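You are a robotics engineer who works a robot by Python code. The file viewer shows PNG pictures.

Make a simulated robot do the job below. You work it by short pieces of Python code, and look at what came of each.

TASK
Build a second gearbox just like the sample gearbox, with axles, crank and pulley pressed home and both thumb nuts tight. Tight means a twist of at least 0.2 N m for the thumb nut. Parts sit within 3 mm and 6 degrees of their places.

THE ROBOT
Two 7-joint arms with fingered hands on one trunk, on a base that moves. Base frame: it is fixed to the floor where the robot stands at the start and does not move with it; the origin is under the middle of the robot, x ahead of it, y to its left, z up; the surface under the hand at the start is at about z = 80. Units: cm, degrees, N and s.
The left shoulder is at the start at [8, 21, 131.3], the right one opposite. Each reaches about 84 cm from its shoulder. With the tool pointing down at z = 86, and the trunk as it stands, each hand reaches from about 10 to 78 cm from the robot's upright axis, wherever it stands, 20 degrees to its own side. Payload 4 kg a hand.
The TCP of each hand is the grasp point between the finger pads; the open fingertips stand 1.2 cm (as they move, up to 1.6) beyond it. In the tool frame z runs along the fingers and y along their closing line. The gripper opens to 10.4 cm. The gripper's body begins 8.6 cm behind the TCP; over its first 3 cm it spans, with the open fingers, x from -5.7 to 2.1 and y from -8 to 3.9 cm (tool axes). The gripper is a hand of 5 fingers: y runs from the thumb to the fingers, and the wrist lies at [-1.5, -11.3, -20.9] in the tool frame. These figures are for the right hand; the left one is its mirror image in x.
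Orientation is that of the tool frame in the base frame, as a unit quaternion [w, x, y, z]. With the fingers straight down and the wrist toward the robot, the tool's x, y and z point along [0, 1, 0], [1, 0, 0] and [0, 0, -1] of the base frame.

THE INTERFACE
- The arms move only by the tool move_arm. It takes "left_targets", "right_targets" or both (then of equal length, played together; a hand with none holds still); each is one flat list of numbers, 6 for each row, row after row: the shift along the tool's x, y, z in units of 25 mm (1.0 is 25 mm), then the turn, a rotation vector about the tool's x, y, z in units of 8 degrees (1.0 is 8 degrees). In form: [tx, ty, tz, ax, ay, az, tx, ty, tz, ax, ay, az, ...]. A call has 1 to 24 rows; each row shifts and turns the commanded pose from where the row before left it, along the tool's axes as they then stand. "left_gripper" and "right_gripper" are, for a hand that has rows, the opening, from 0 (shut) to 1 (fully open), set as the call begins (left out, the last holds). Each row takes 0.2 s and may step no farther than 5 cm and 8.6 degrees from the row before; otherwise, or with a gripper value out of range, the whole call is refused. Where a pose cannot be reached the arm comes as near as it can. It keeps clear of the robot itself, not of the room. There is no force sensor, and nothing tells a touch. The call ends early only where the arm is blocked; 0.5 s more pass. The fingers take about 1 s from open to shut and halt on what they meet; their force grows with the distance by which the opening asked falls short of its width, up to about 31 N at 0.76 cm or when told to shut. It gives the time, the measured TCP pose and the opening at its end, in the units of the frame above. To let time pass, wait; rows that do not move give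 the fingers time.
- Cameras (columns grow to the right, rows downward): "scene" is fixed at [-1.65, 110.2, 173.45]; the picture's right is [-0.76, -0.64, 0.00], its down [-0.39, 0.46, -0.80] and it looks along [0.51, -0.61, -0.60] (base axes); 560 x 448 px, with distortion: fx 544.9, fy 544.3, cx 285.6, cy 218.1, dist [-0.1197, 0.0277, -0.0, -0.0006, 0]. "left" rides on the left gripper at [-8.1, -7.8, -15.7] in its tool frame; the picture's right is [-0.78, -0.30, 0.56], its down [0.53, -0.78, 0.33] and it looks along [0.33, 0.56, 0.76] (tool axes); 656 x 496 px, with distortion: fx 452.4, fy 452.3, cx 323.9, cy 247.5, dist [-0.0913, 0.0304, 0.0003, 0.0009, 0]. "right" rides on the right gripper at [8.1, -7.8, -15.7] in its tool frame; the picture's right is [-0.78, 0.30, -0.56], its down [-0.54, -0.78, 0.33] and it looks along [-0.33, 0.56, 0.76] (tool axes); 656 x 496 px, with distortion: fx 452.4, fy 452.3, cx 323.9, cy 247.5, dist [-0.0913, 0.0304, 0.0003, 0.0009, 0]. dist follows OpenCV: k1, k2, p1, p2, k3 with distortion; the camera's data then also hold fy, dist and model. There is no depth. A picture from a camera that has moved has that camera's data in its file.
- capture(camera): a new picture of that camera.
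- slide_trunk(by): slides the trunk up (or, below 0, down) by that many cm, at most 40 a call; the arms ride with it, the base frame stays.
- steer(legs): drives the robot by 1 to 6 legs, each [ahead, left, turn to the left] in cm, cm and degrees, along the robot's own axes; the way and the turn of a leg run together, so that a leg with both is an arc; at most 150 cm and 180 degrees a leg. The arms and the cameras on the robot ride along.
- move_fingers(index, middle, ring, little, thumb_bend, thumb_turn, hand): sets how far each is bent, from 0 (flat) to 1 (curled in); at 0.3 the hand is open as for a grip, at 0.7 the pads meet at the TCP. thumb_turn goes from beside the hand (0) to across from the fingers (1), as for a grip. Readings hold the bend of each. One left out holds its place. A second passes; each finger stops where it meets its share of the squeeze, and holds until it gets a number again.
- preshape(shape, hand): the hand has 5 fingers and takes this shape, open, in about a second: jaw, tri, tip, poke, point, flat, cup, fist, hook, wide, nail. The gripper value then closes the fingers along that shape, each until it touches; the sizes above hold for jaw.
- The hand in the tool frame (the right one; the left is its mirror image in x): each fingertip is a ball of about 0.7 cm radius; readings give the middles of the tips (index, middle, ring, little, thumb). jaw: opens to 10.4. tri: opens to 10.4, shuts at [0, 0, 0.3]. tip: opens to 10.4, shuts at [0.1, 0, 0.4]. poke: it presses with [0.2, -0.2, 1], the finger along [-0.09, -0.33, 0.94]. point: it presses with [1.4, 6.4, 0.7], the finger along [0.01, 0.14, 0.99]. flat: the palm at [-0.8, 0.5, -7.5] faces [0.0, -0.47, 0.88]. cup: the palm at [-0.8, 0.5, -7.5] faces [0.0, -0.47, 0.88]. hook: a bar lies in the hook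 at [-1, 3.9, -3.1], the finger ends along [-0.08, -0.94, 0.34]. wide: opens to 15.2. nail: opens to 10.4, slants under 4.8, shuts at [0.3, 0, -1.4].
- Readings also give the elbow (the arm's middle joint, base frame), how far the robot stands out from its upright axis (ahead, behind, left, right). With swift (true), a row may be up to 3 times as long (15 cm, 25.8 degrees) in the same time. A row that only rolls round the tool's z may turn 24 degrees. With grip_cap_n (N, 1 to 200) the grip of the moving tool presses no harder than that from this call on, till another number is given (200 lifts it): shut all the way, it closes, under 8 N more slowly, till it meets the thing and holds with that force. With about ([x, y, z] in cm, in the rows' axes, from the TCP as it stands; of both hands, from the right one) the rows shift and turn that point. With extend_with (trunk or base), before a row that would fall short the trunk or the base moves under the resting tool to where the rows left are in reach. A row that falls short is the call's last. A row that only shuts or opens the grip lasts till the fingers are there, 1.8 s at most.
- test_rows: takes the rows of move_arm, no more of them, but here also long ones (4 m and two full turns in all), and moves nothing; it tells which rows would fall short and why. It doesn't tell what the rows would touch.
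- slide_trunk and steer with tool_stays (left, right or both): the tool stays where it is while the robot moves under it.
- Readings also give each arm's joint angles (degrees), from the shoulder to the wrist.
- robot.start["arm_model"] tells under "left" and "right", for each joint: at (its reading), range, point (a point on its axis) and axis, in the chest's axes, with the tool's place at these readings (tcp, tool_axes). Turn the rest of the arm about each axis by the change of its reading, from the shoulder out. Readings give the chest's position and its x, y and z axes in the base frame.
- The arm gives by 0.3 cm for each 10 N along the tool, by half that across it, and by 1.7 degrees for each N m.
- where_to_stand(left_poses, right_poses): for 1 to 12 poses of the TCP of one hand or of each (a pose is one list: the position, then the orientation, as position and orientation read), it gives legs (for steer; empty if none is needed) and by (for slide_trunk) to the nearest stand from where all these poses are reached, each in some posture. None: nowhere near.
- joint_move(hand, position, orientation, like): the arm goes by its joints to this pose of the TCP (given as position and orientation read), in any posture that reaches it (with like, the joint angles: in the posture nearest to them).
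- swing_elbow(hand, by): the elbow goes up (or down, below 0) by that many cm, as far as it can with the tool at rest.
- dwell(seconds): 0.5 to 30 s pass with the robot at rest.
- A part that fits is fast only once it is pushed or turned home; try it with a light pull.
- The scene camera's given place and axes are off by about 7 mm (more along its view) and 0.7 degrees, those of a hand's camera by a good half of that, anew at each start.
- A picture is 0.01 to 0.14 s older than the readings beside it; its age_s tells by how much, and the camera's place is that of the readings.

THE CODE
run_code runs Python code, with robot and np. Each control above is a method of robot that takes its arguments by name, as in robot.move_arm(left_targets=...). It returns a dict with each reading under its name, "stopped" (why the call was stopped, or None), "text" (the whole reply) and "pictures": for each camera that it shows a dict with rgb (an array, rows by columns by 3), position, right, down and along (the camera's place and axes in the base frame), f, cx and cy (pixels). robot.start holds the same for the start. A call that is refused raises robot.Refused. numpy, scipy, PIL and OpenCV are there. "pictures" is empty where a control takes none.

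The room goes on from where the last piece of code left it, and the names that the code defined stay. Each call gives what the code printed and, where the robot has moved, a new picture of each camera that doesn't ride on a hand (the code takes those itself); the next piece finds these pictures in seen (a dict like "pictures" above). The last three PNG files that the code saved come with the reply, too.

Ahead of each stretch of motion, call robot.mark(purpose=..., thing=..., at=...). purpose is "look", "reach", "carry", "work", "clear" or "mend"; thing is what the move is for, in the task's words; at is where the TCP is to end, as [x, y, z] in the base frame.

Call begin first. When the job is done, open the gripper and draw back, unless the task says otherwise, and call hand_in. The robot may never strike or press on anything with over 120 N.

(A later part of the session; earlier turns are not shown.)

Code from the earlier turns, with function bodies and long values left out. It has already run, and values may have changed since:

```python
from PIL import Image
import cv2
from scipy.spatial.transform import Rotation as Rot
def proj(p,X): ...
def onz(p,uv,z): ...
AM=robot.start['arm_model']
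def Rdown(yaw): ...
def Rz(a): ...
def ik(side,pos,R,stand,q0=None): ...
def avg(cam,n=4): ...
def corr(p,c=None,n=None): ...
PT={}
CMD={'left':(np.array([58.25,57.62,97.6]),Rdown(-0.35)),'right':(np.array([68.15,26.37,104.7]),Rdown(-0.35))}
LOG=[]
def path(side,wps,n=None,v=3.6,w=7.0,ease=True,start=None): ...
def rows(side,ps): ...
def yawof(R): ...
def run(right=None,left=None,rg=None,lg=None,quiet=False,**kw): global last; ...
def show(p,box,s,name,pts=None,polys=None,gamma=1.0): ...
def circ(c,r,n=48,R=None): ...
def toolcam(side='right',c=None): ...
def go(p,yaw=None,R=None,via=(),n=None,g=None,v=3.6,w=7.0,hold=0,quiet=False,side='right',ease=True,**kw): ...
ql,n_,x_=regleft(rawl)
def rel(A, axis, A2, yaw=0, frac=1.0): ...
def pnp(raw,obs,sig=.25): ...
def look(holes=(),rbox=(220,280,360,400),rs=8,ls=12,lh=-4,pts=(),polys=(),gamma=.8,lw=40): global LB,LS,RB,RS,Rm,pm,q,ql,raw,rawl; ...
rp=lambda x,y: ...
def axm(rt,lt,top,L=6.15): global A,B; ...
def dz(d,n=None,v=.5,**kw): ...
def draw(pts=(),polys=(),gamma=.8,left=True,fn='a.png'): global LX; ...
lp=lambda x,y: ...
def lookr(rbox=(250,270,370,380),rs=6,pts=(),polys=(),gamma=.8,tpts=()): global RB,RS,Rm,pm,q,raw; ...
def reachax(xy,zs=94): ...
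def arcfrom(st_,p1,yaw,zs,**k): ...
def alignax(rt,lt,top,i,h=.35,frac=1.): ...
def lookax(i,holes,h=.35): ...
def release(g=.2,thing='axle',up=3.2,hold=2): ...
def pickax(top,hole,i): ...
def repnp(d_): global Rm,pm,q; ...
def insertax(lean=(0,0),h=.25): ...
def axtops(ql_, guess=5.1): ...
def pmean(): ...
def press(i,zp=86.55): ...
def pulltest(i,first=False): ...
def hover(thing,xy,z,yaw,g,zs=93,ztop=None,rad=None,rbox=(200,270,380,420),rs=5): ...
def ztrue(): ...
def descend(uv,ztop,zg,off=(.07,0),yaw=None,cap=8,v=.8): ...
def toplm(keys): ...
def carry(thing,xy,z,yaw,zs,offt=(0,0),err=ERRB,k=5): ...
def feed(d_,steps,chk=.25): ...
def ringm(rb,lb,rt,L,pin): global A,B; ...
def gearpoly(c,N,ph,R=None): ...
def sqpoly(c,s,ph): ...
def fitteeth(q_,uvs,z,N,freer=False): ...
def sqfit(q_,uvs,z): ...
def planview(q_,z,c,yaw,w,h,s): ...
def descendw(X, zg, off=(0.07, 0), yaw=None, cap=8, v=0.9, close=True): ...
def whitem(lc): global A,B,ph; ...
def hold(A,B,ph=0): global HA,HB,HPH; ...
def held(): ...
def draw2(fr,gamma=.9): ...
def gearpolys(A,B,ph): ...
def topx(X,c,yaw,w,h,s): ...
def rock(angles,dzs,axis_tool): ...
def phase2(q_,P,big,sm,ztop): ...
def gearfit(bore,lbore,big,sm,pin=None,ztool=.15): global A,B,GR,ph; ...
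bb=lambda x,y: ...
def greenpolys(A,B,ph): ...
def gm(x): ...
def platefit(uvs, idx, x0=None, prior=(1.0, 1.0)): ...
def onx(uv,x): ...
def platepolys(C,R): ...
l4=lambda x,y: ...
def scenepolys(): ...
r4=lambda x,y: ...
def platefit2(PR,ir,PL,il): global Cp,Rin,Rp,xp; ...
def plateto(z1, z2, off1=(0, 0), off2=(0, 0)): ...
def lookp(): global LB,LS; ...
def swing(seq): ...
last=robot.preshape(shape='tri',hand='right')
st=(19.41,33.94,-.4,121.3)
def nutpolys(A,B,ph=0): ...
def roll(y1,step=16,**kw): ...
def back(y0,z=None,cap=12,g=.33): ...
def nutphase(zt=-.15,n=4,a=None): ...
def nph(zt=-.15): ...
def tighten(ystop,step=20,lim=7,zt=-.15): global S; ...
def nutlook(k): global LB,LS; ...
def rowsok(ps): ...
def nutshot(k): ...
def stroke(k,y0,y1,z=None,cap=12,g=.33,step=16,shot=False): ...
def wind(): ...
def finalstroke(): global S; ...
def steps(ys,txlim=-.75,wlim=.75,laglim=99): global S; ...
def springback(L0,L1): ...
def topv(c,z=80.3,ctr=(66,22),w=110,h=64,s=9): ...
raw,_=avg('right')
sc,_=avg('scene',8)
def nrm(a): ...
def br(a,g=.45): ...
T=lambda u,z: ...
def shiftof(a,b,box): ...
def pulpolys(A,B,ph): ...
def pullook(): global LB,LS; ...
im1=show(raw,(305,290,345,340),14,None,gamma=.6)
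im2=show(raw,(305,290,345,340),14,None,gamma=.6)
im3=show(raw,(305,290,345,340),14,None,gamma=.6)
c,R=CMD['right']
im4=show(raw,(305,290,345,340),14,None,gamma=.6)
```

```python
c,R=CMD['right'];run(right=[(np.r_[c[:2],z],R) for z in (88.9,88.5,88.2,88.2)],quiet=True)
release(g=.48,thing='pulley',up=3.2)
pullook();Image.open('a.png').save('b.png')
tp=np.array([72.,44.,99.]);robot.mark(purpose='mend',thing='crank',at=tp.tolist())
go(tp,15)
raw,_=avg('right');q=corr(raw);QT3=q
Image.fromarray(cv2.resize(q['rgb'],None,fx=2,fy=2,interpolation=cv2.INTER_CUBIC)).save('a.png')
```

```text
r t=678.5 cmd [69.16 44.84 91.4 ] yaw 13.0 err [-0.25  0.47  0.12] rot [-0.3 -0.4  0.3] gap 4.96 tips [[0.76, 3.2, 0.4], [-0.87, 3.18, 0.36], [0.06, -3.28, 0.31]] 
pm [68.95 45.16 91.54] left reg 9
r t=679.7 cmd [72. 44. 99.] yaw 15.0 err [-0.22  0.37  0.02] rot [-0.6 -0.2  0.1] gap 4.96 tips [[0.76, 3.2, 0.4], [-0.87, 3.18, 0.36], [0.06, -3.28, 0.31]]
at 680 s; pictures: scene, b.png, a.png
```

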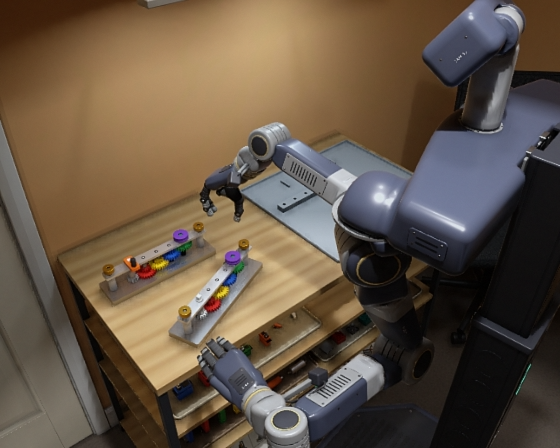

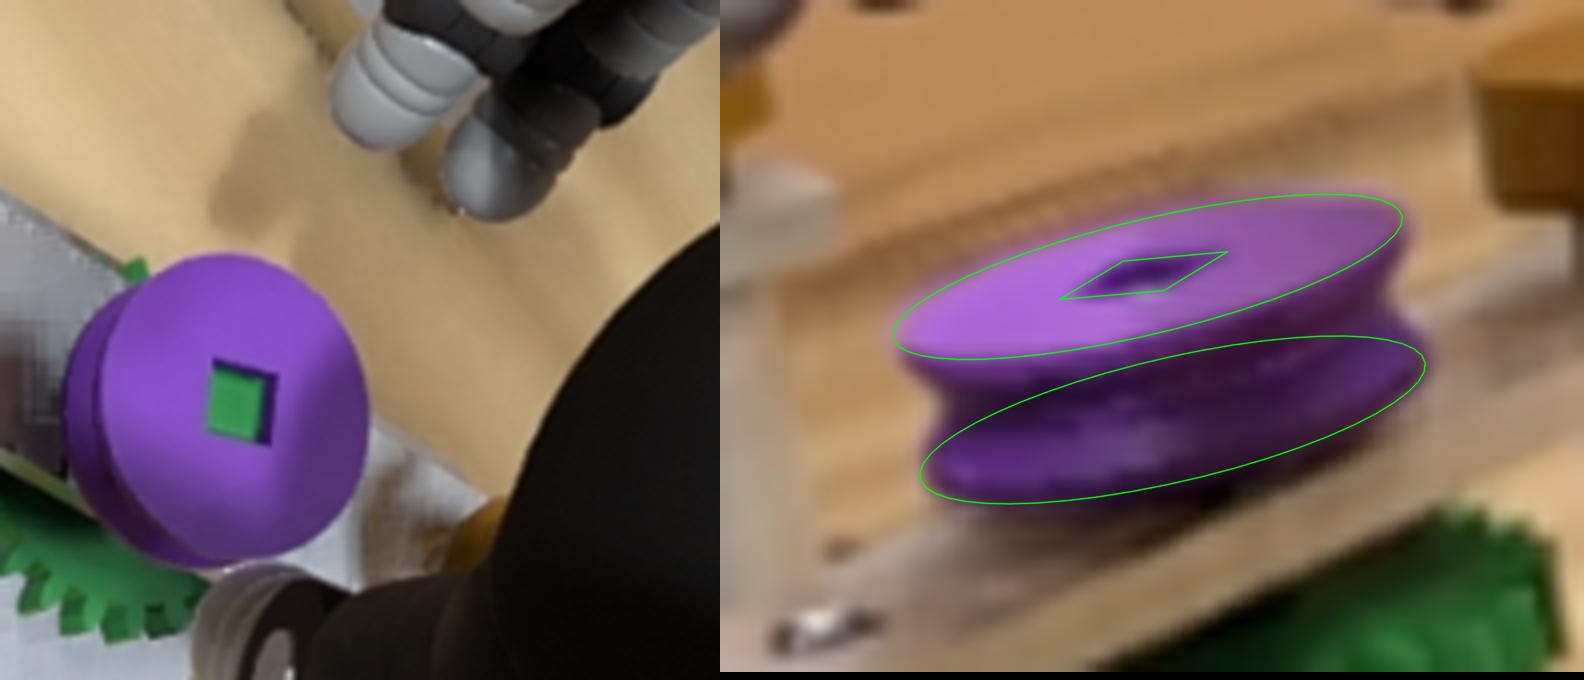

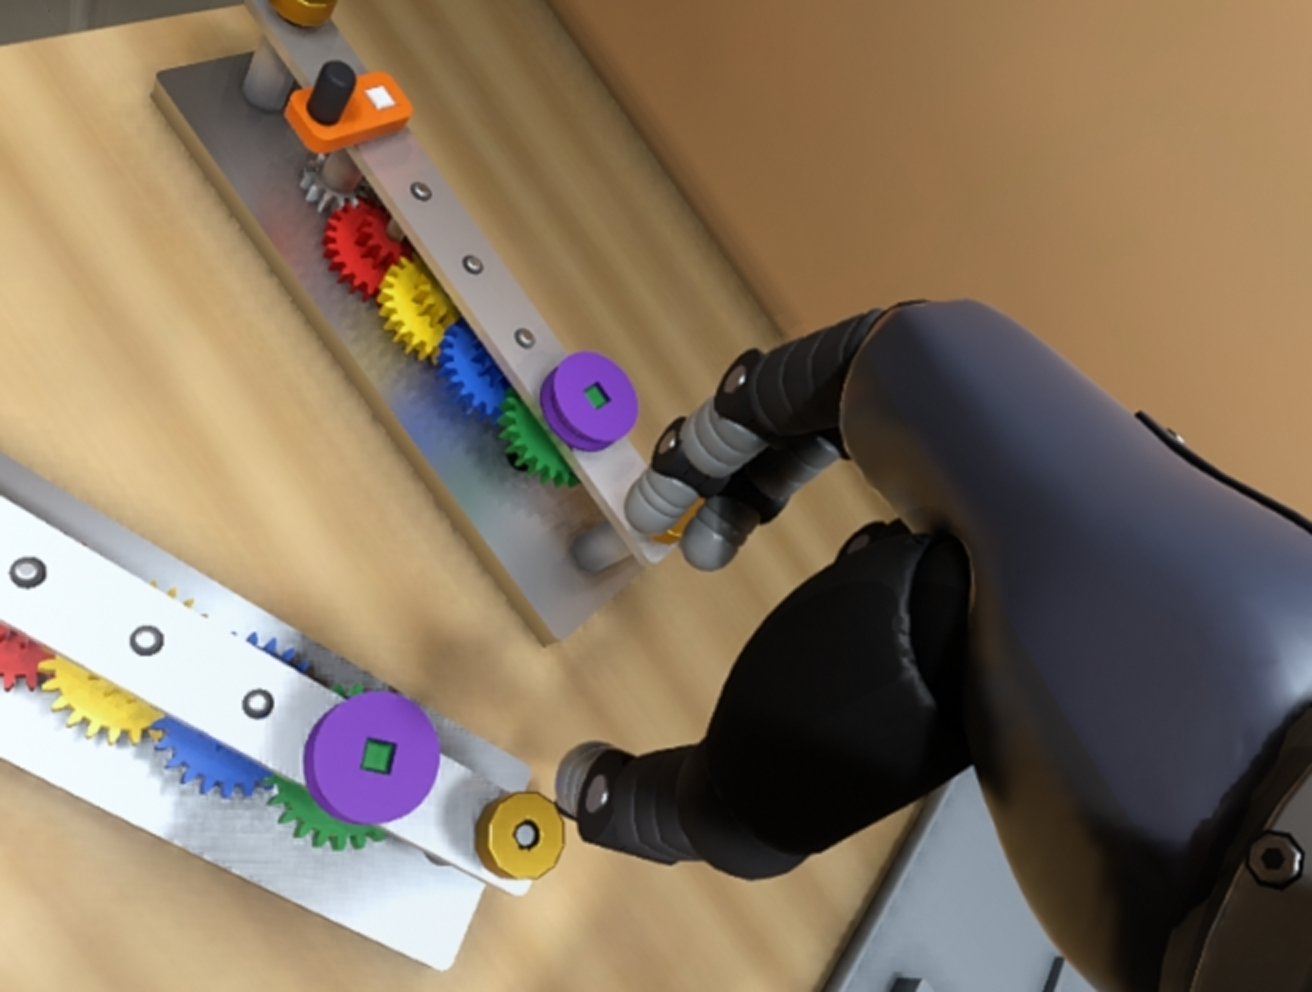

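```python
scc=corr(sc)
TC=[onz(scc,np.array(u,float),80) for u in [(157,390),(57,254),(338,132)]];E1=onz(scc,np.array([341.,275.]),80);print(TC,E1)
eT=(E1-TC[0])[:2];eT/=np.linalg.norm(eT);nT=np.array([-eT[1],eT[0]]);print(eT,nT)
HM=np.zeros((496,656),np.uint8);cv2.fillPoly(HM,[np.array([(305,240),(345,195),(420,150),(470,145),(656,245),(656,496),(520,496),(485,390),(380,445),(275,410),(278,365),(350,365),(365,325),(355,290)])],1)
G=np.array([[x,y,1.] for x in np.arange(10,72,3) for y in np.arange(-40,100,3)]);sG=(G[:,:2]-TC[0][:2])@nT
inbase=(np.abs(G[:,:2]-[19.4,33.9]).max(1)<27)&(np.abs(G[:,:2]-[19.4,33.9]).sum(1)<42);G[inbase,2]=27
G=G[(sG<3)];sG=sG[sG<3];Wg=np.exp(-((sG+8)/22)**2)*np.exp(-((G[:,1]-25)/45)**2)
def cover(p,R):
    tc=toolcam();cp=p+R@tc['position'];Xt=(G-p)@R;dep=(Xt-tc['position'])@tc['along'];uv=proj(tc,Xt)
    ok=(dep>0.72*np.linalg.norm(Xt-tc['position'],axis=1))&(uv[:,0]>5)&(uv[:,0]<650)&(uv[:,1]>5)&(uv[:,1]<490)
    ok[ok]&=HM[uv[ok,1].astype(int),uv[ok,0].astype(int)]==0
    for z in (80,60,40,28):
        f=(z-G[:,2])/(cp[2]-G[:,2]);Xz=G+(cp-G)*f[:,None];l=(Xz[:,:2]-TC[0][:2]);
        if z>30: ok&=~((l@nT>0)&(l@eT>0)&(l@eT<110))
        else: ok&=~((np.abs(Xz[:,:2]-[19.4,33.9]).max(1)<27)&(G[:,2]<5))
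    return ok
rng=np.random.default_rng(0);res=[]
for i in range(6000):
    p=np.array([rng.uniform(35,62),rng.uniform(-25,40),rng.uniform(88,108)]);R=Rot.from_rotvec(np.r_[rng.normal(size=2)*.3,0]).as_matrix()@Rdown(rng.uniform(-110,110))
    res.append(((cover(p,R)*Wg).sum()/Wg.sum(),p,R))
res.sort(key=lambda r:-r[0]);n=0
for s_,p,R in res[:150]:
    e,qq=ik('right',p,R,st,np.array(last['right_joint angles']))
    if e<.05:
        t=robot.test_rows(right_targets=rows('right',[(p,R)]))['text'][:22]
        if t.startswith('every'): print(round(s_,2),p,round(yawof(R)),R[:,2],qq.round(0));n+=1;globals()['CAND%d'%n]=(p,R)
    if n>=6: break
```

```text
[array([58.89, 78.12, 80.  ]), array([111.73,  68.67,  80.  ]), array([ 93.54, -32.77,  80.  ])] [50.18 26.32 80.  ]
[-0.17 -0.99] [ 0.99 -0.17]
0.87 [45.53  6.33 97.55] 83 [-0.21 -0.37 -0.9 ] [ -39.  102.   98.  125. -100.  -92. -162.]
0.87 [ 44.26 -19.7  103.97] 82 [-0.15 -0.11 -0.98] [  34.  116.  120.   72. -130. -103. -172.]
0.87 [ 46.47  12.72 102.2 ] 71 [-0.25 -0.24 -0.94] [ -51.  108.   88.  128. -101. -100. -142.]
0.84 [ 43.63   8.   107.05] 28 [-0.51 -0.05 -0.86] [ -41.  110.   73.  128. -112. -103. -112.]
0.84 [46.7   0.94 98.18] 75 [-0.16 -0.35 -0.92] [ -25.  103.   97.  121.  -99.  -93. -169.]
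0.83 [42.15  3.3  97.04] 35 [-0.4   0.08 -0.91] [  -9.  103.  103.  125.  -95.  -97. -142.]
at 680 s; pictures: scene
```

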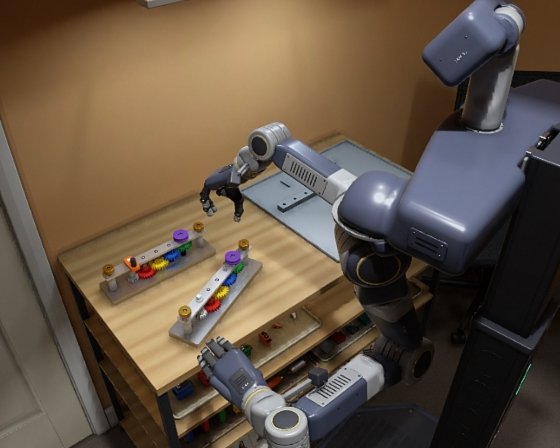

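```python
p,R=CAND3;ps=path('right',[(np.array([60.,26,102]),Rdown(50)),(p,R)],v=3.8,w=7);t=robot.test_rows(right_targets=rows('right',ps))['text'];print(len(ps),t[:200])
if t.startswith('every'):
    robot.mark(purpose='mend',thing='crank',at=p.tolist());run(right=ps);print(last['right_elbow'],last['right_joint angles'])
    raw,_=avg('right');q=corr(raw);QT4=q
    Image.fromarray(cv2.resize(br(q['rgb'],.7),None,fx=2,fy=2,interpolation=cv2.INTER_CUBIC)).save('a.png')
```

```text
13 every row is in reach
right fingertips at the last pose, as now bent (base frame): [[46.5, 16.1, 100.9], [48.1, 15.4, 100.7], [49.8, 12.8, 107.3], [50.9, 12.5, 107.7], [45.2, 10.0, 102.9]]
r t=682.6 cmd [ 46.47  12.72 102.2 ] yaw 70.6 err [-0.08  0.22 -0.08] rot [-0.2 -0.5  0.1] gap 4.96 tips [[0.76, 3.2, 0.4], [-0.87, 3.18, 0.36], [0.06, -3.28, 0.31]] 
[44.35, 37.41, 126.04] [-51.3, 99.1, 84.0, 127.8, -96.3, -108.7, -143.1]
at 683 s; pictures: scene, a.png
```

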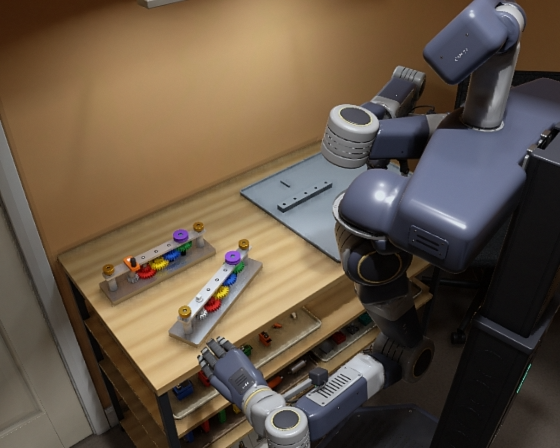

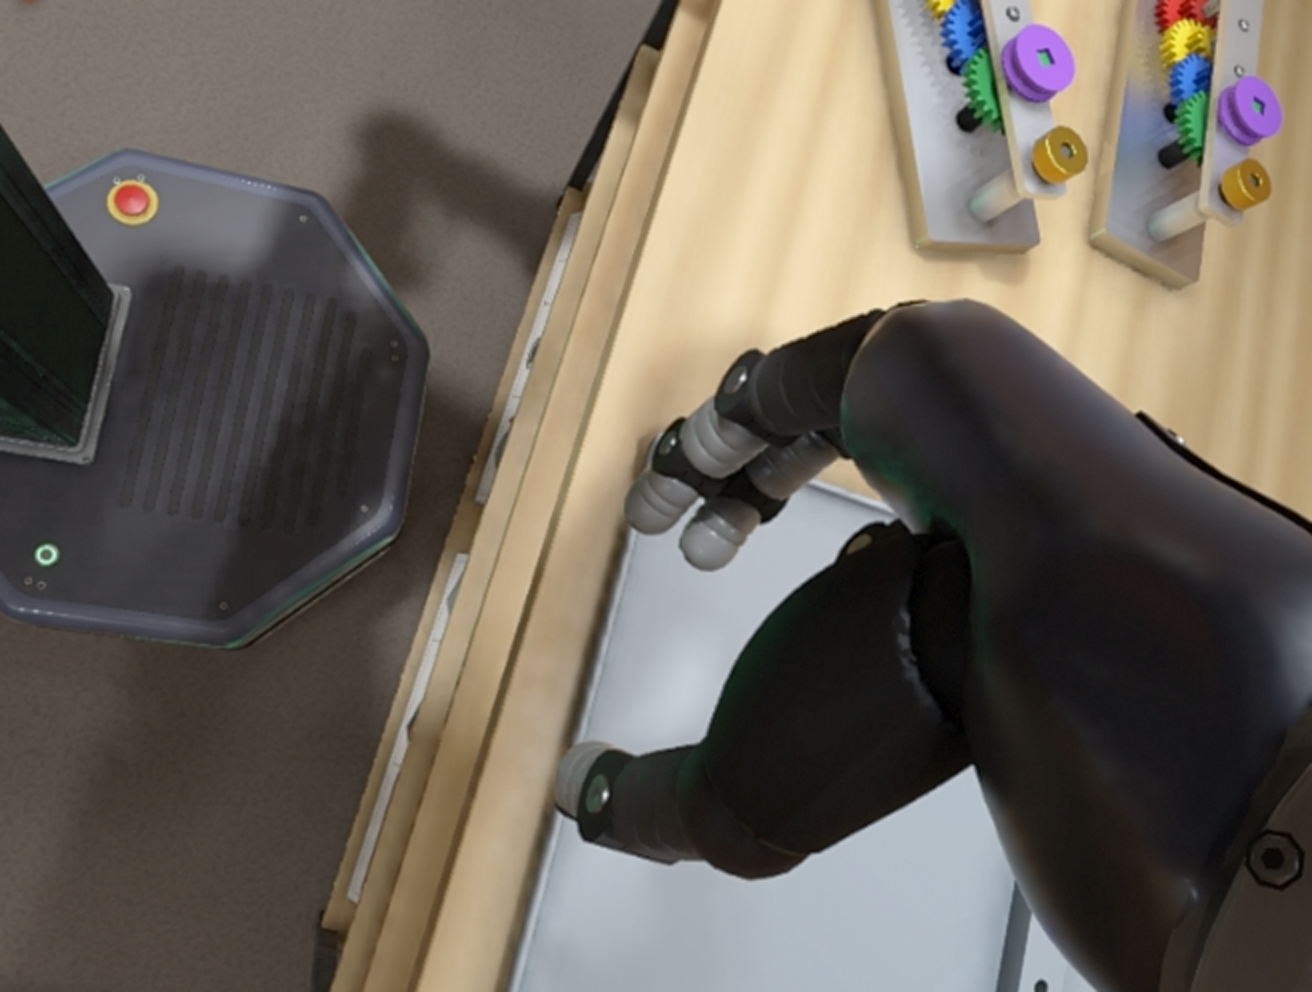

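```python
import inspect
print(onz(QT4,(14,0),1.0))
print(QT4['position'],QT4['along'],QT4['right'],QT4['down'])
```

```text
[-13.24  86.23   1.  ]
[ 40.17  12.4  120.82] [ 0.3   0.18 -0.94] [0.94 0.11 0.32] [ 0.16 -0.98 -0.14]
at 683 s; pictures: none, as the robot has not moved
```

```python
from PIL import Image
S_,_=avg('scene',4);L_,_=avg('left',4);R_,_=avg('right',6)
for nm,pp in (('scene',S_),('left',L_),('right',R_)):
    try: print(nm,proj(pp,np.array([-13.2,86.2,1.])))
    except Exception as e: print(e)
Image.fromarray(S_['rgb']).resize((1120,896),Image.LANCZOS).save('a.png')
Image.fromarray(R_['rgb']).save('b.png')
Image.fromarray(R_['rgb'][:60,:80]).resize((960,720),Image.BICUBIC).save('c.png')
print(last['text'])
```

```text
scene [[389.23 777.86]]
left [[-2.96e+09 -1.71e+10]]
right [[9.84 0.67]]
time_s: 682.6
left_position: [45.64, 67.79, 88.92]
left_orientation: [0.338, 0.696, 0.629, 0.071]
left_finger_gap: 10.37
left_shape: jaw
left_bend: [0.3, 0.3, 0.3, 0.3, 0.3, 0.97]
left_fingertips: [[-0.65, 5.75, 0.3], [1.09, 5.91, 0.46], [2.8, 6.09, 0.0], [4.3, 5.68, -1.86], [0.01, -5.87, 0.22]]
left_joint angles: [44.5, -14.9, 41.4, 107.6, 85.2, -102.4, -67.1]
left_elbow: [21.84, 47.36, 93.17]
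right_position: [46.39, 12.94, 102.12]
right_orientation: [-0.097, 0.178, 0.968, -0.144]
right_finger_gap: 4.96
right_shape: tri
right_bend: [0.51, 0.51, 0.95, 0.96, 0.51, 1.0]
right_fingertips: [[0.76, 3.2, 0.4], [-0.87, 3.18, 0.36], [-2.52, -0.7, -5.55], [-3.59, -0.76, -6.2], [0.06, -3.28, 0.31]]
right_joint angles: [-51.3, 99.1, 84.0, 127.8, -96.3, -108.7, -143.1]
right_elbow: [44.35, 37.41, 126.04]
right joints allow a turn about the tool's z of: [50.0, -40.0]
trunk travel left (down, up): [-58.8, 25.2]
robot x, y, heading: [19.41, 33.94, -0.4]
stands out: [35.7, 27.0, 47.9, 31.4]
chest position: [19.5, 33.96, 121.44]
chest axes: [[1.0, -0.0044, -0.0013], [0.0044, 1.0, -0.0006], [0.0013, 0.0005, 1.0]]
at 683 s; pictures: a.png, b.png, c.png
```

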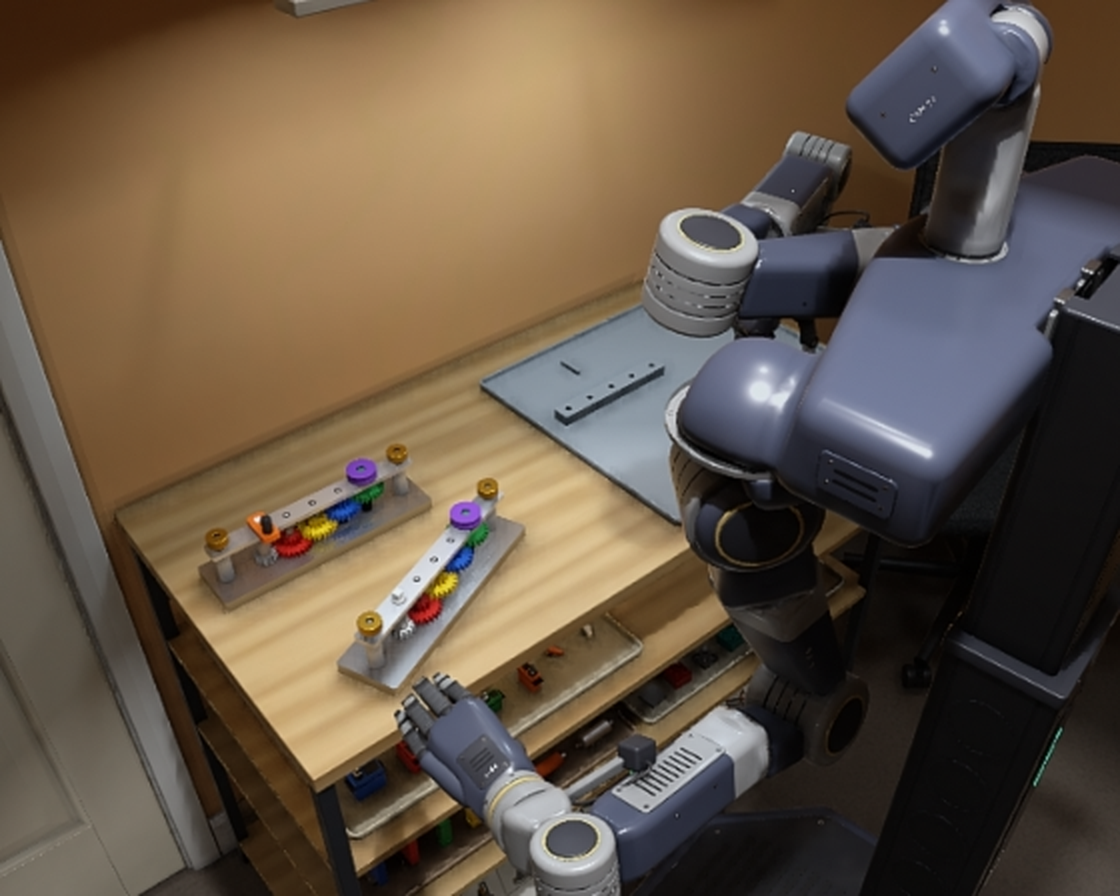

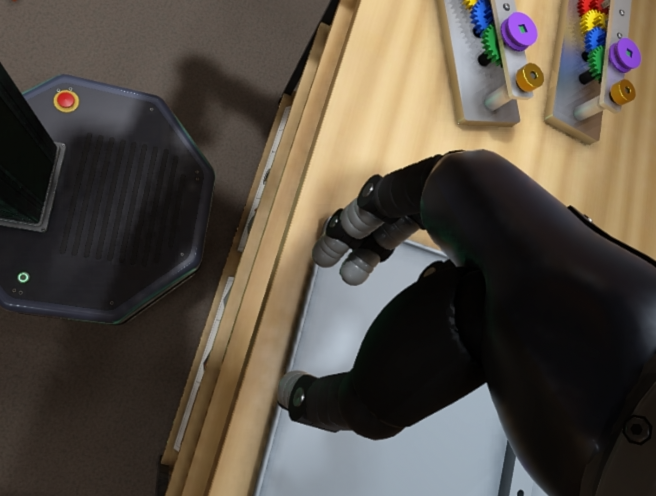

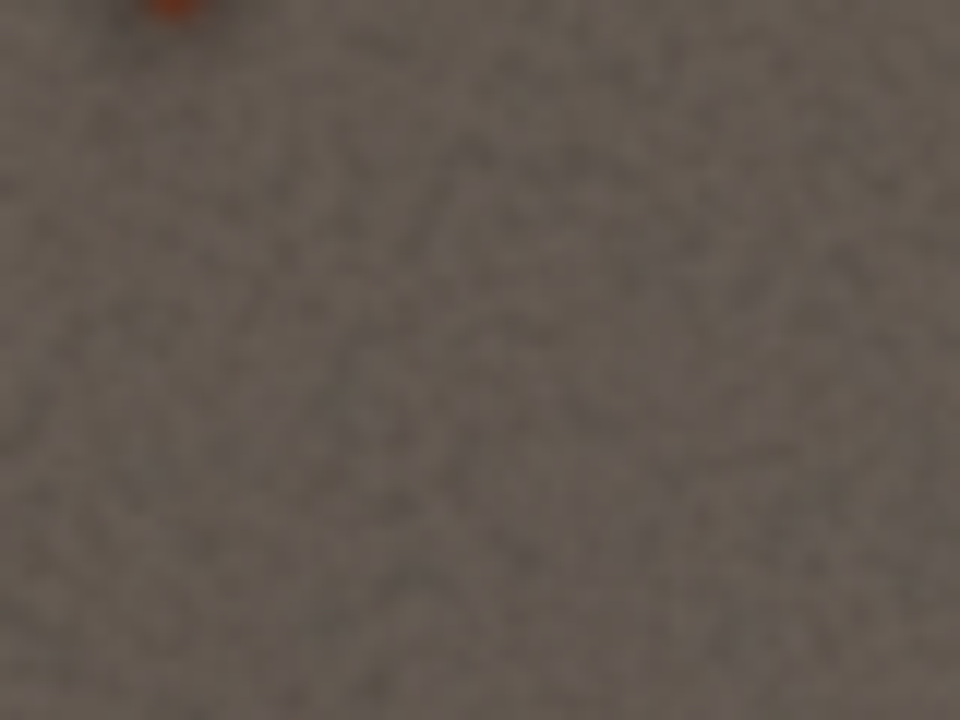

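```python
print(AM['right']['range'],AM['right']['at'])
print([ (l[0],np.round(l[1][0],1)) for l in LOG[-14:]])
Cf=np.array([-13.2,87.,1.5])
# reach map in robot frame
for cz in (63,70,78):
  for (a,b) in ((42,-15),(48,-15),(48,-5),(55,-15),(45,-28)):
    ok=[]
    for yaw in range(-180,180,15):
        best=9
        for q0 in (None,[-40,-15,-40,100,-85,-100,60]):
            e,qq=ik('right',(a,b,1.4),Rdown(yaw),(0,0,0,cz),q0)
            best=min(best,e)
            if best<.1:break
        if best<.1: ok.append(yaw)
    print(cz,a,b,ok)
print(L_['position'],L_['along'],L_['right'],L_['down'])
```

```text
[[-107.0, 107.0], [-66.0, 124.0], [-147.0, 147.0], [2.0, 147.0], [-164.0, 164.0], [-115.0, 115.0], [-172.0, 172.0]] [-47.35, 48.74, 30.81, 108.18, -35.4, -108.31, -6.44]
[('right', array([56. , -6.9, 82.8])), ('right', array([60. , 10. , 84.2])), ('right', array([69.2, 45. , 90.4])), ('right', array([69.3, 44.9, 89.6])), ('right', array([69.2, 44.8, 89. ])), ('right', array([69.2, 44.8, 88.2])), ('right', array([69.2, 44.8, 87.7])), ('right', array([69.2, 44.8, 87.2])), ('right', array([69.2, 44.8, 89. ])), ('right', array([69.2, 44.8, 89.2])), ('right', array([69.2, 44.8, 88.2])), ('right', array([69.2, 44.8, 91.4])), ('right', array([72., 44., 99.])), ('right', array([ 46.5,  12.7, 102.2]))]
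63 42 -15 [-135, -120, -105, -90, -75, -60, -45, -30, -15, 0, 15, 30, 45, 60, 75, 90, 105, 120, 135]
63 48 -15 [-90, -75, -60, -45, -30, -15, 0, 15, 30, 45, 60, 75, 90]
63 48 -5 [-75, -60, -45, -30, -15, 0, 15, 30, 45, 60, 75, 90]
63 55 -15 [-60, -45, -30, -15, 0, 15, 30, 45, 60]
63 45 -28 [-135, -120, -105, -90, -75, -60, -45, -30, -15, 0, 15, 30, 45, 60, 75, 90]
70 42 -15 [-90, -75, -60, -45, -30, -15, 0, 15, 30, 45, 60, 75, 90]
70 48 -15 [-60, -45, -30, -15, 0, 15, 30, 45, 60]
70 48 -5 [-30, -15, 0, 15, 30, 45, 60]
70 55 -15 [-15, 0, 15]
70 45 -28 [-90, -75, -60, -45, -30, -15, 0, 15, 30, 45]
78 42 -15 []
78 48 -15 []
78 48 -5 []
78 55 -15 []
78 45 -28 []
[29.36 66.09 99.19] [ 0.93  0.03 -0.38] [-0.11 -0.94 -0.33] [-0.36  0.35 -0.86]
at 683 s; pictures: none, as the robot has not moved
```

```python
import cv2
pics={k:v for k,v in list(globals().items()) if isinstance(v,dict) and 'rgb' in v and 'along' in v}
for k in robot.start['pictures']: pics['st_'+k]=robot.start['pictures'][k]
res=[]
for k,v in pics.items():
    a=np.array(v['along']);res.append((round(a[0],2),k,np.round(v['position']).tolist(),a.round(2).tolist()))
res.sort();print(len(res));[print(r) for r in res[:12]]
def floorview(p,x0=-80,x1=110,y0=-50,y1=140,s=4,z=0):
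    xs=np.arange(x1,x0,-1/s);ys=np.arange(y1,y0,-1/s);X,Y=np.meshgrid(xs,ys,indexing='ij')
    P=np.c_[X.ravel(),Y.ravel(),np.full(X.size,z)]
    d=P-np.array(p['position']);zc=d@np.array(p['along']);xn=d@np.array(p['right'])/zc;yn=d@np.array(p['down'])/zc
    r2=xn**2+yn**2;k=1-0.0913*r2+0.0304*r2**2
    u=(p['cx']+p['f']*xn*k).reshape(X.shape).astype(np.float32);v=(p['cy']+p['f']*yn*k).reshape(X.shape).astype(np.float32)
    u[((zc<=0)|(r2>1.5)).reshape(X.shape)]=-10
    return cv2.remap(p['rgb'],u,v,cv2.INTER_LINEAR)
Image.fromarray(floorview(R_)).save('a.png')
```

```text
43
(np.float64(-0.33), 'tc', [8.0, -8.0, -16.0], [-0.33, 0.55, 0.77])
(np.float64(0.3), 'QT4', [40.0, 12.0, 121.0], [0.3, 0.18, -0.94])
(np.float64(0.3), 'R_', [40.0, 13.0, 121.0], [0.3, 0.19, -0.94])
(np.float64(0.3), 'pp', [40.0, 13.0, 121.0], [0.3, 0.19, -0.94])
(np.float64(0.3), 'q', [40.0, 12.0, 121.0], [0.3, 0.18, -0.94])
(np.float64(0.3), 'raw', [40.0, 13.0, 121.0], [0.3, 0.19, -0.94])
(np.float64(0.32), 'RT1', [45.0, -11.0, 102.0], [0.32, -0.56, -0.76])
(np.float64(0.42), 'QT2', [47.0, 17.0, 113.0], [0.42, -0.5, -0.76])
(np.float64(0.45), 'RT2', [80.0, -2.0, 103.0], [0.45, -0.46, -0.77])
(np.float64(0.51), 'S0', [-2.0, 110.0, 173.0], [0.51, -0.61, -0.6])
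(np.float64(0.51), 'S1', [-2.0, 110.0, 173.0], [0.51, -0.61, -0.6])
(np.float64(0.51), 'S2', [-2.0, 110.0, 173.0], [0.51, -0.61, -0.6])
at 683 s; pictures: a.png
```

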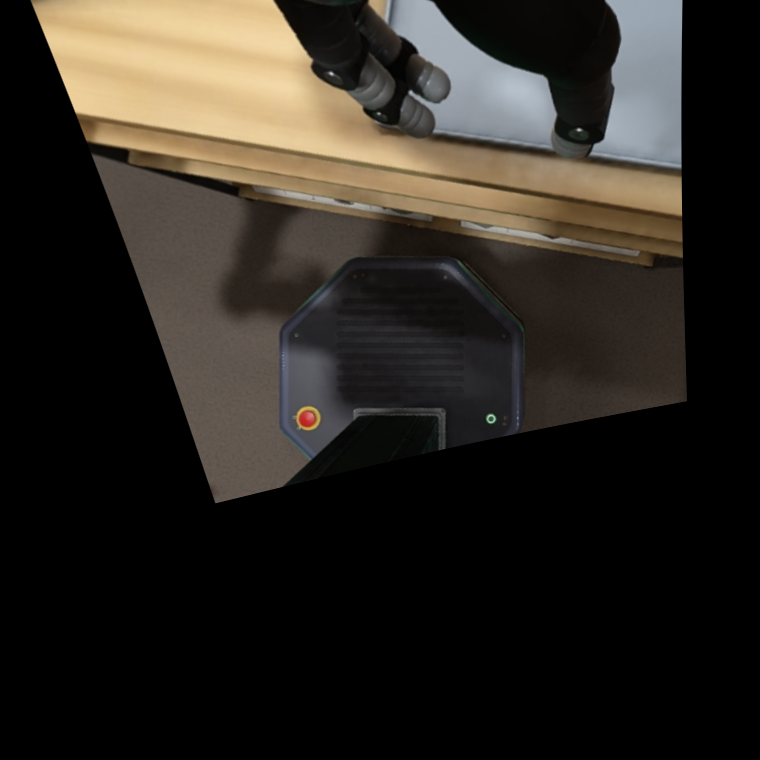

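```python
robot.mark(purpose='mend',thing='crank',at=[-13.2,87.0,1.5])
last=robot.steer(legs=[[-2.5,12.5,58]])
print(last['text'])
RF1,_=avg('right',4);LF1,_=avg('left',2)
Image.fromarray(RF1['rgb']).save('a.png');Image.fromarray(LF1['rgb']).save('b.png');Image.fromarray(floorview(RF1)).save('c.png')
```

```text
time_s: 686.5
left_position: [-3.53, 83.42, 89.07]
left_orientation: [0.261, 0.302, 0.888, 0.227]
left_finger_gap: 10.37
left_shape: jaw
left_bend: [0.3, 0.3, 0.3, 0.3, 0.3, 0.97]
left_fingertips: [[-0.65, 5.75, 0.3], [1.09, 5.91, 0.46], [2.8, 6.09, 0.0], [4.3, 5.68, -1.86], [0.01, -5.87, 0.22]]
left_joint angles: [44.6, -14.7, 41.5, 108.3, 85.3, -102.8, -66.3]
left_elbow: [1.03, 52.51, 92.29]
right_position: [43.4, 55.43, 102.08]
right_orientation: [-0.015, -0.315, 0.933, -0.175]
right_finger_gap: 4.96
right_shape: tri
right_bend: [0.51, 0.51, 0.95, 0.96, 0.51, 1.0]
right_fingertips: [[0.76, 3.2, 0.4], [-0.87, 3.18, 0.36], [-2.52, -0.7, -5.55], [-3.59, -0.76, -6.2], [0.06, -3.28, 0.31]]
right_joint angles: [-50.6, 93.8, 80.4, 127.5, -94.5, -114.8, -143.3]
right_elbow: [22.35, 66.54, 122.86]
trunk travel left (down, up): [-58.6, 25.4]
robot x, y, heading: [11.32, 43.77, 57.8]
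stands out: [35.7, 27.0, 47.9, 31.4]
chest position: [11.43, 43.43, 120.94]
chest axes: [[0.5324, 0.8465, -0.0014], [-0.8465, 0.5324, -0.0001], [0.0006, 0.0012, 1.0]]
at 687 s; pictures: scene, a.png, b.png, c.png
```

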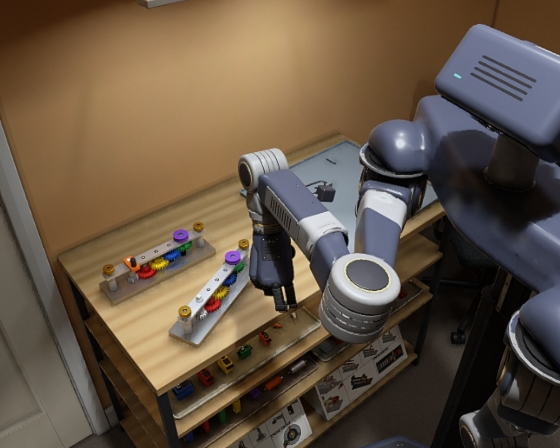

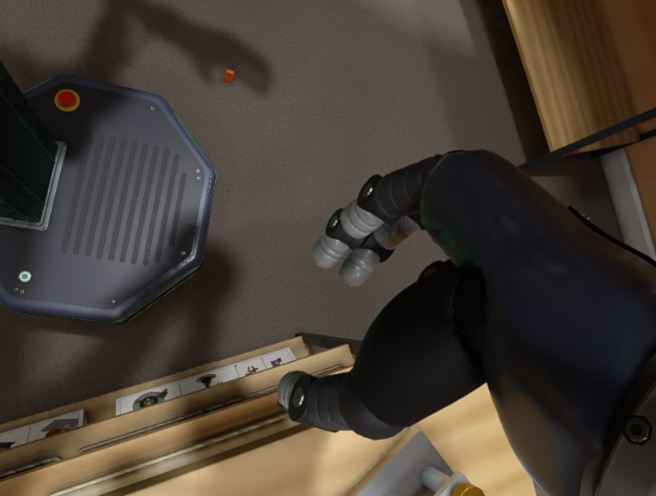

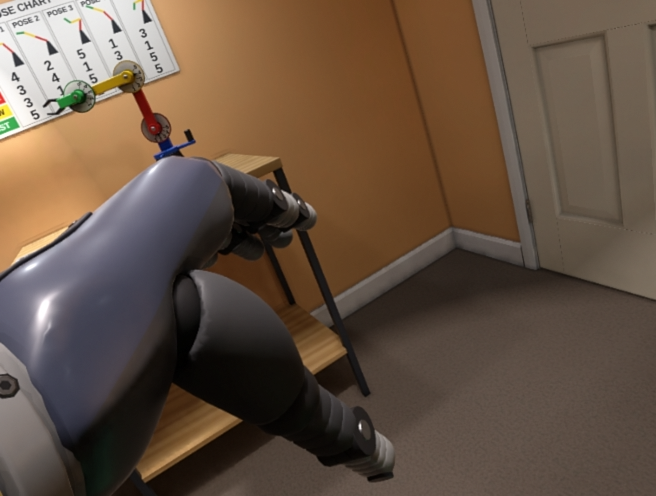

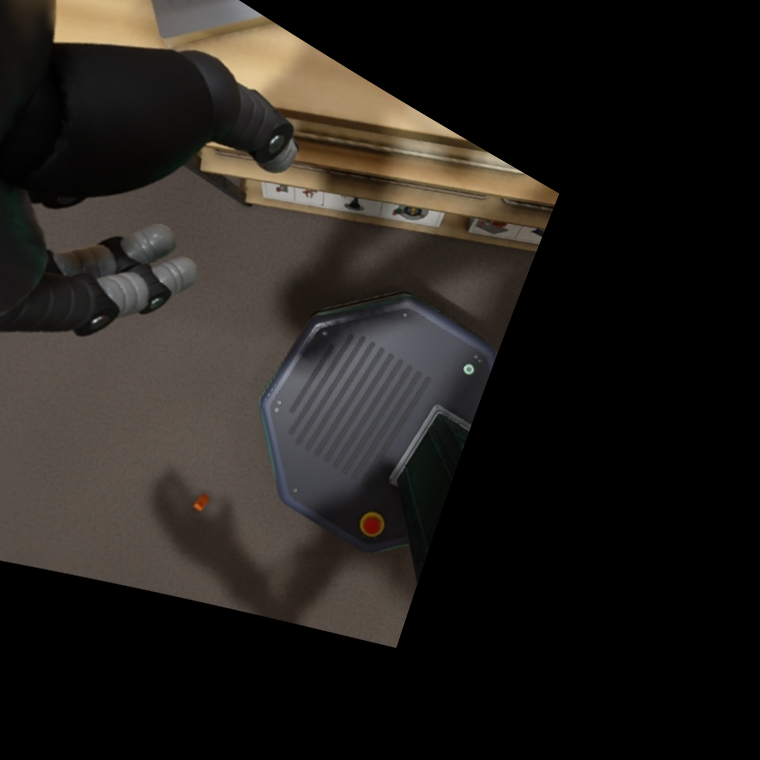

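```python
RF1,_=avg('right',12)
im=RF1['rgb'][56:96,210:250].astype(float)
im=np.clip(255*(im/200)**.7,0,255).astype(np.uint8)
Image.fromarray(im).resize((800,800),Image.BICUBIC).save('a.png')
print(onz(RF1,(229.5,76),1.0))
Image.fromarray(floorview(RF1,-130,70,0,200,s=4)).save('b.png')
```

```text
[-14.94  89.54   1.  ]
at 687 s; pictures: a.png, b.png
```

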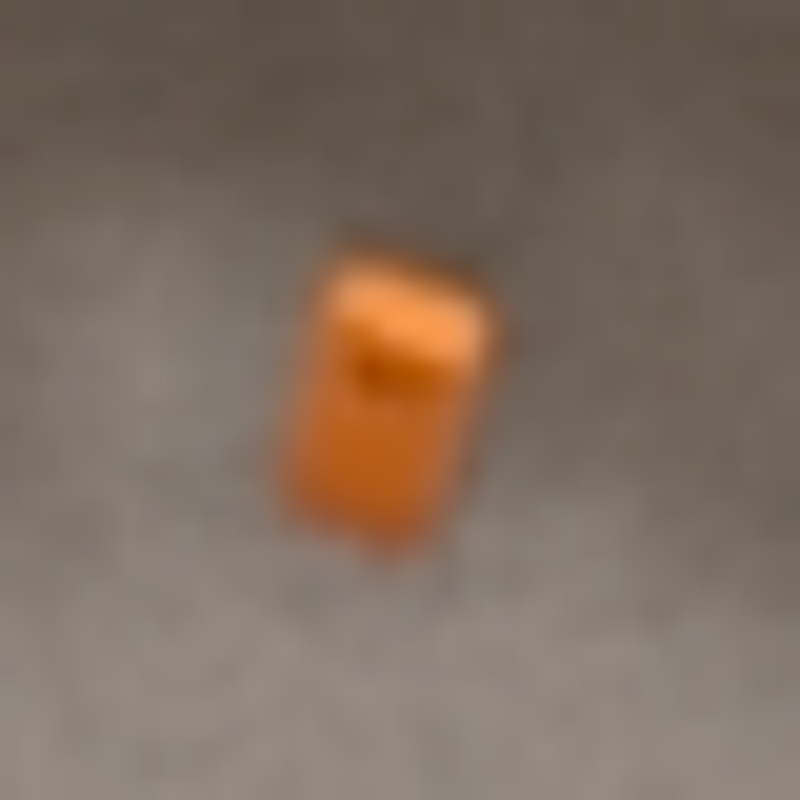

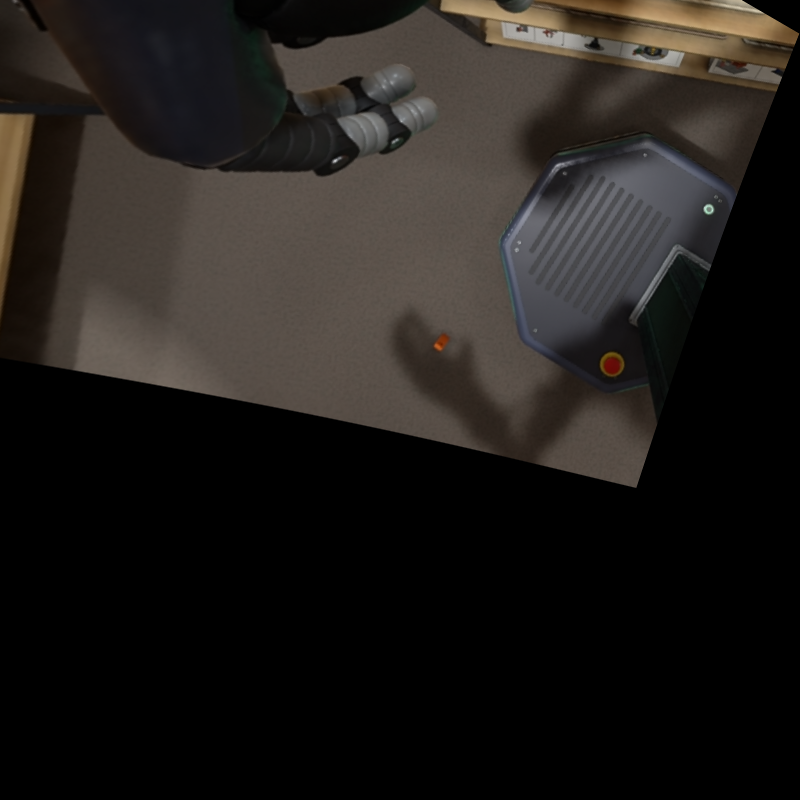

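```python
def legto(x,y,h):
    x0,y0,h0=last['robot x, y, heading'];th=np.radians((h-h0+180)%360-180)
    d=Rz(-h0-np.degrees(th)/2)[:2,:2]@np.array([x-x0,y-y0])*(1 if abs(th)<1e-6 else th/2/np.sin(th/2))
    return [float(d[0]),float(d[1]),float(np.degrees(th))]
print([k for k in last.keys()])
lg_=legto(-0.4,46,125);print(lg_)
robot.mark(purpose='mend',thing='crank',at=[-15,89.5,1.5])
last=robot.steer(legs=[lg_]);print(last['stopped'],last['robot x, y, heading'])
RF2,_=avg('right',4);LF2,_=avg('left',2)
Image.fromarray(RF2['rgb']).save('a.png');Image.fromarray(LF2['rgb']).save('b.png');Image.fromarray(floorview(RF2,-130,70,0,200)).save('c.png')
```

```text
['stopped', 'text', 'time_s', 'left_position', 'left_orientation', 'left_finger_gap', 'left_shape', 'left_bend', 'left_fingertips', 'left_joint angles', 'left_elbow', 'right_position', 'right_orientation', 'right_finger_gap', 'right_shape', 'right_bend', 'right_fingertips', 'right_joint angles', 'right_elbow', 'trunk travel left (down, up)', 'robot x, y, heading', 'stands out', 'chest position', 'chest axes', 'pictures']
[2.6658728047213165, 12.3582739607366, 67.19999999999999]
None [-0.29, 45.26, 125.6]
at 690 s; pictures: scene, a.png, b.png, c.png
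```

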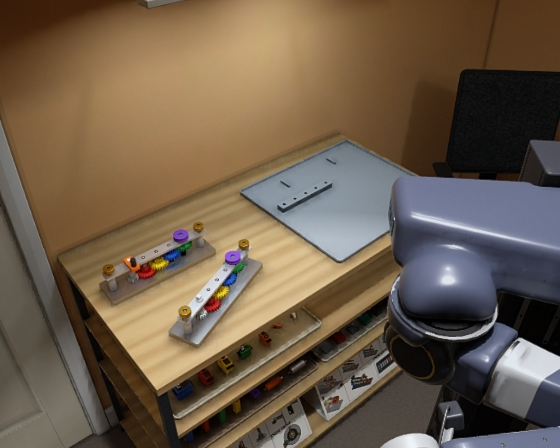

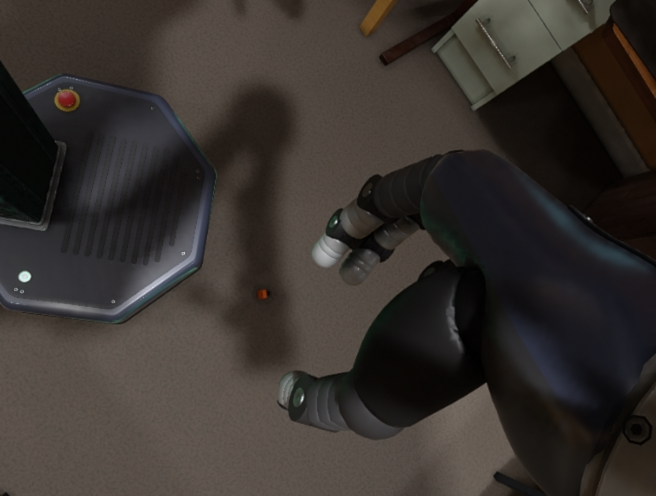

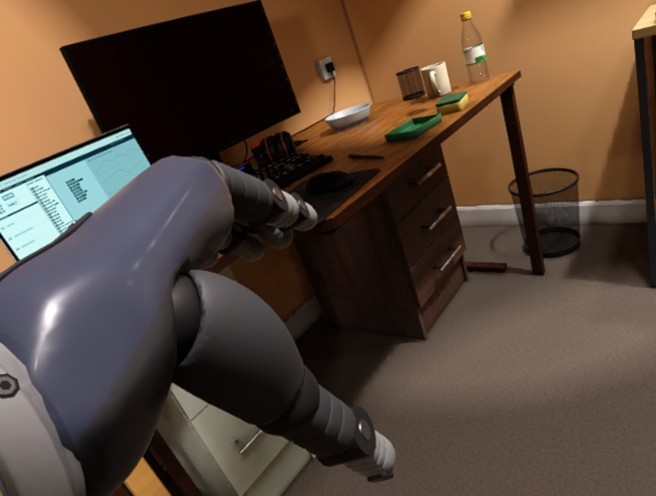

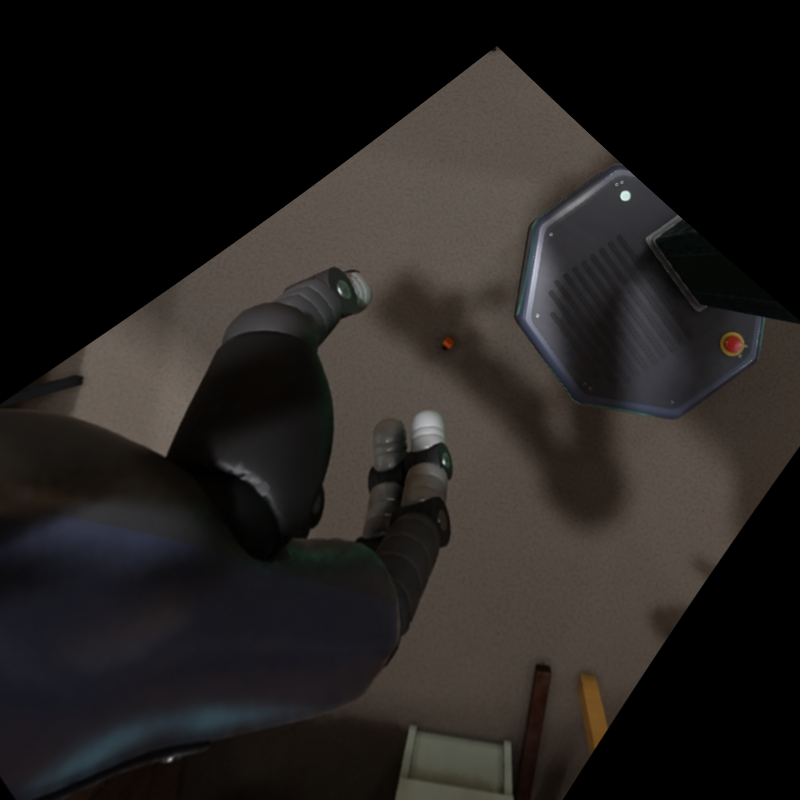

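```python
last=robot.slide_trunk(by=-40);print(last['stopped'],last['trunk travel left (down, up)'])
last=robot.slide_trunk(by=-min(18,-last['trunk travel left (down, up)'][0]-0.3));print(last['text'])
RF3,_=avg('right',8);LF3,_=avg('left',2)
Image.fromarray(RF3['rgb']).save('a.png');Image.fromarray(LF3['rgb']).save('b.png')
print(proj(RF3,np.array([-15,89,1.])),proj(LF3,np.array([-15,89,1.])))
im=RF2['rgb'][274:314,244:284].astype(float)
im=np.clip(255*(im/160)**.7,0,255).astype(np.uint8)
Image.fromarray(im).resize((600,600),Image.BICUBIC).save('c.png')
```

```text
None [-18.6, 65.4]
time_s: 698.0
left_position: [-43.06, 46.82, 31.03]
left_orientation: [0.091, -0.243, 0.906, 0.334]
left_finger_gap: 10.37
left_shape: jaw
left_bend: [0.3, 0.3, 0.3, 0.3, 0.3, 0.97]
left_fingertips: [[-0.65, 5.75, 0.3], [1.09, 5.91, 0.46], [2.8, 6.09, 0.0], [4.3, 5.68, -1.86], [0.01, -5.87, 0.22]]
left_joint angles: [44.8, -14.7, 41.4, 108.3, 85.3, -102.8, -66.3]
left_elbow: [-12.87, 39.46, 34.31]
right_position: [0.75, 79.48, 44.2]
right_orientation: [-0.085, 0.781, -0.6, 0.154]
right_finger_gap: 4.96
right_shape: tri
right_bend: [0.51, 0.51, 0.95, 0.96, 0.51, 1.0]
right_fingertips: [[0.76, 3.2, 0.4], [-0.87, 3.18, 0.36], [-2.52, -0.7, -5.55], [-3.59, -0.76, -6.2], [0.06, -3.28, 0.31]]
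right_joint angles: [-50.7, 93.8, 80.3, 127.5, -94.4, -114.9, -143.2]
right_elbow: [-17.85, 63.89, 64.94]
trunk travel left (down, up): [-0.6, 83.4]
robot x, y, heading: [-0.28, 45.26, 125.6]
stands out: [35.7, 27.0, 47.9, 31.3]
chest position: [-0.46, 45.35, 63.1]
chest axes: [[-0.5812, 0.8138, -0.0013], [-0.8138, -0.5812, -0.0007], [-0.0013, 0.0007, 1.0]]
[[343.17 285.09]] [[817.98 309.04]]
at 698 s; pictures: scene, a.png, b.png, c.png
```

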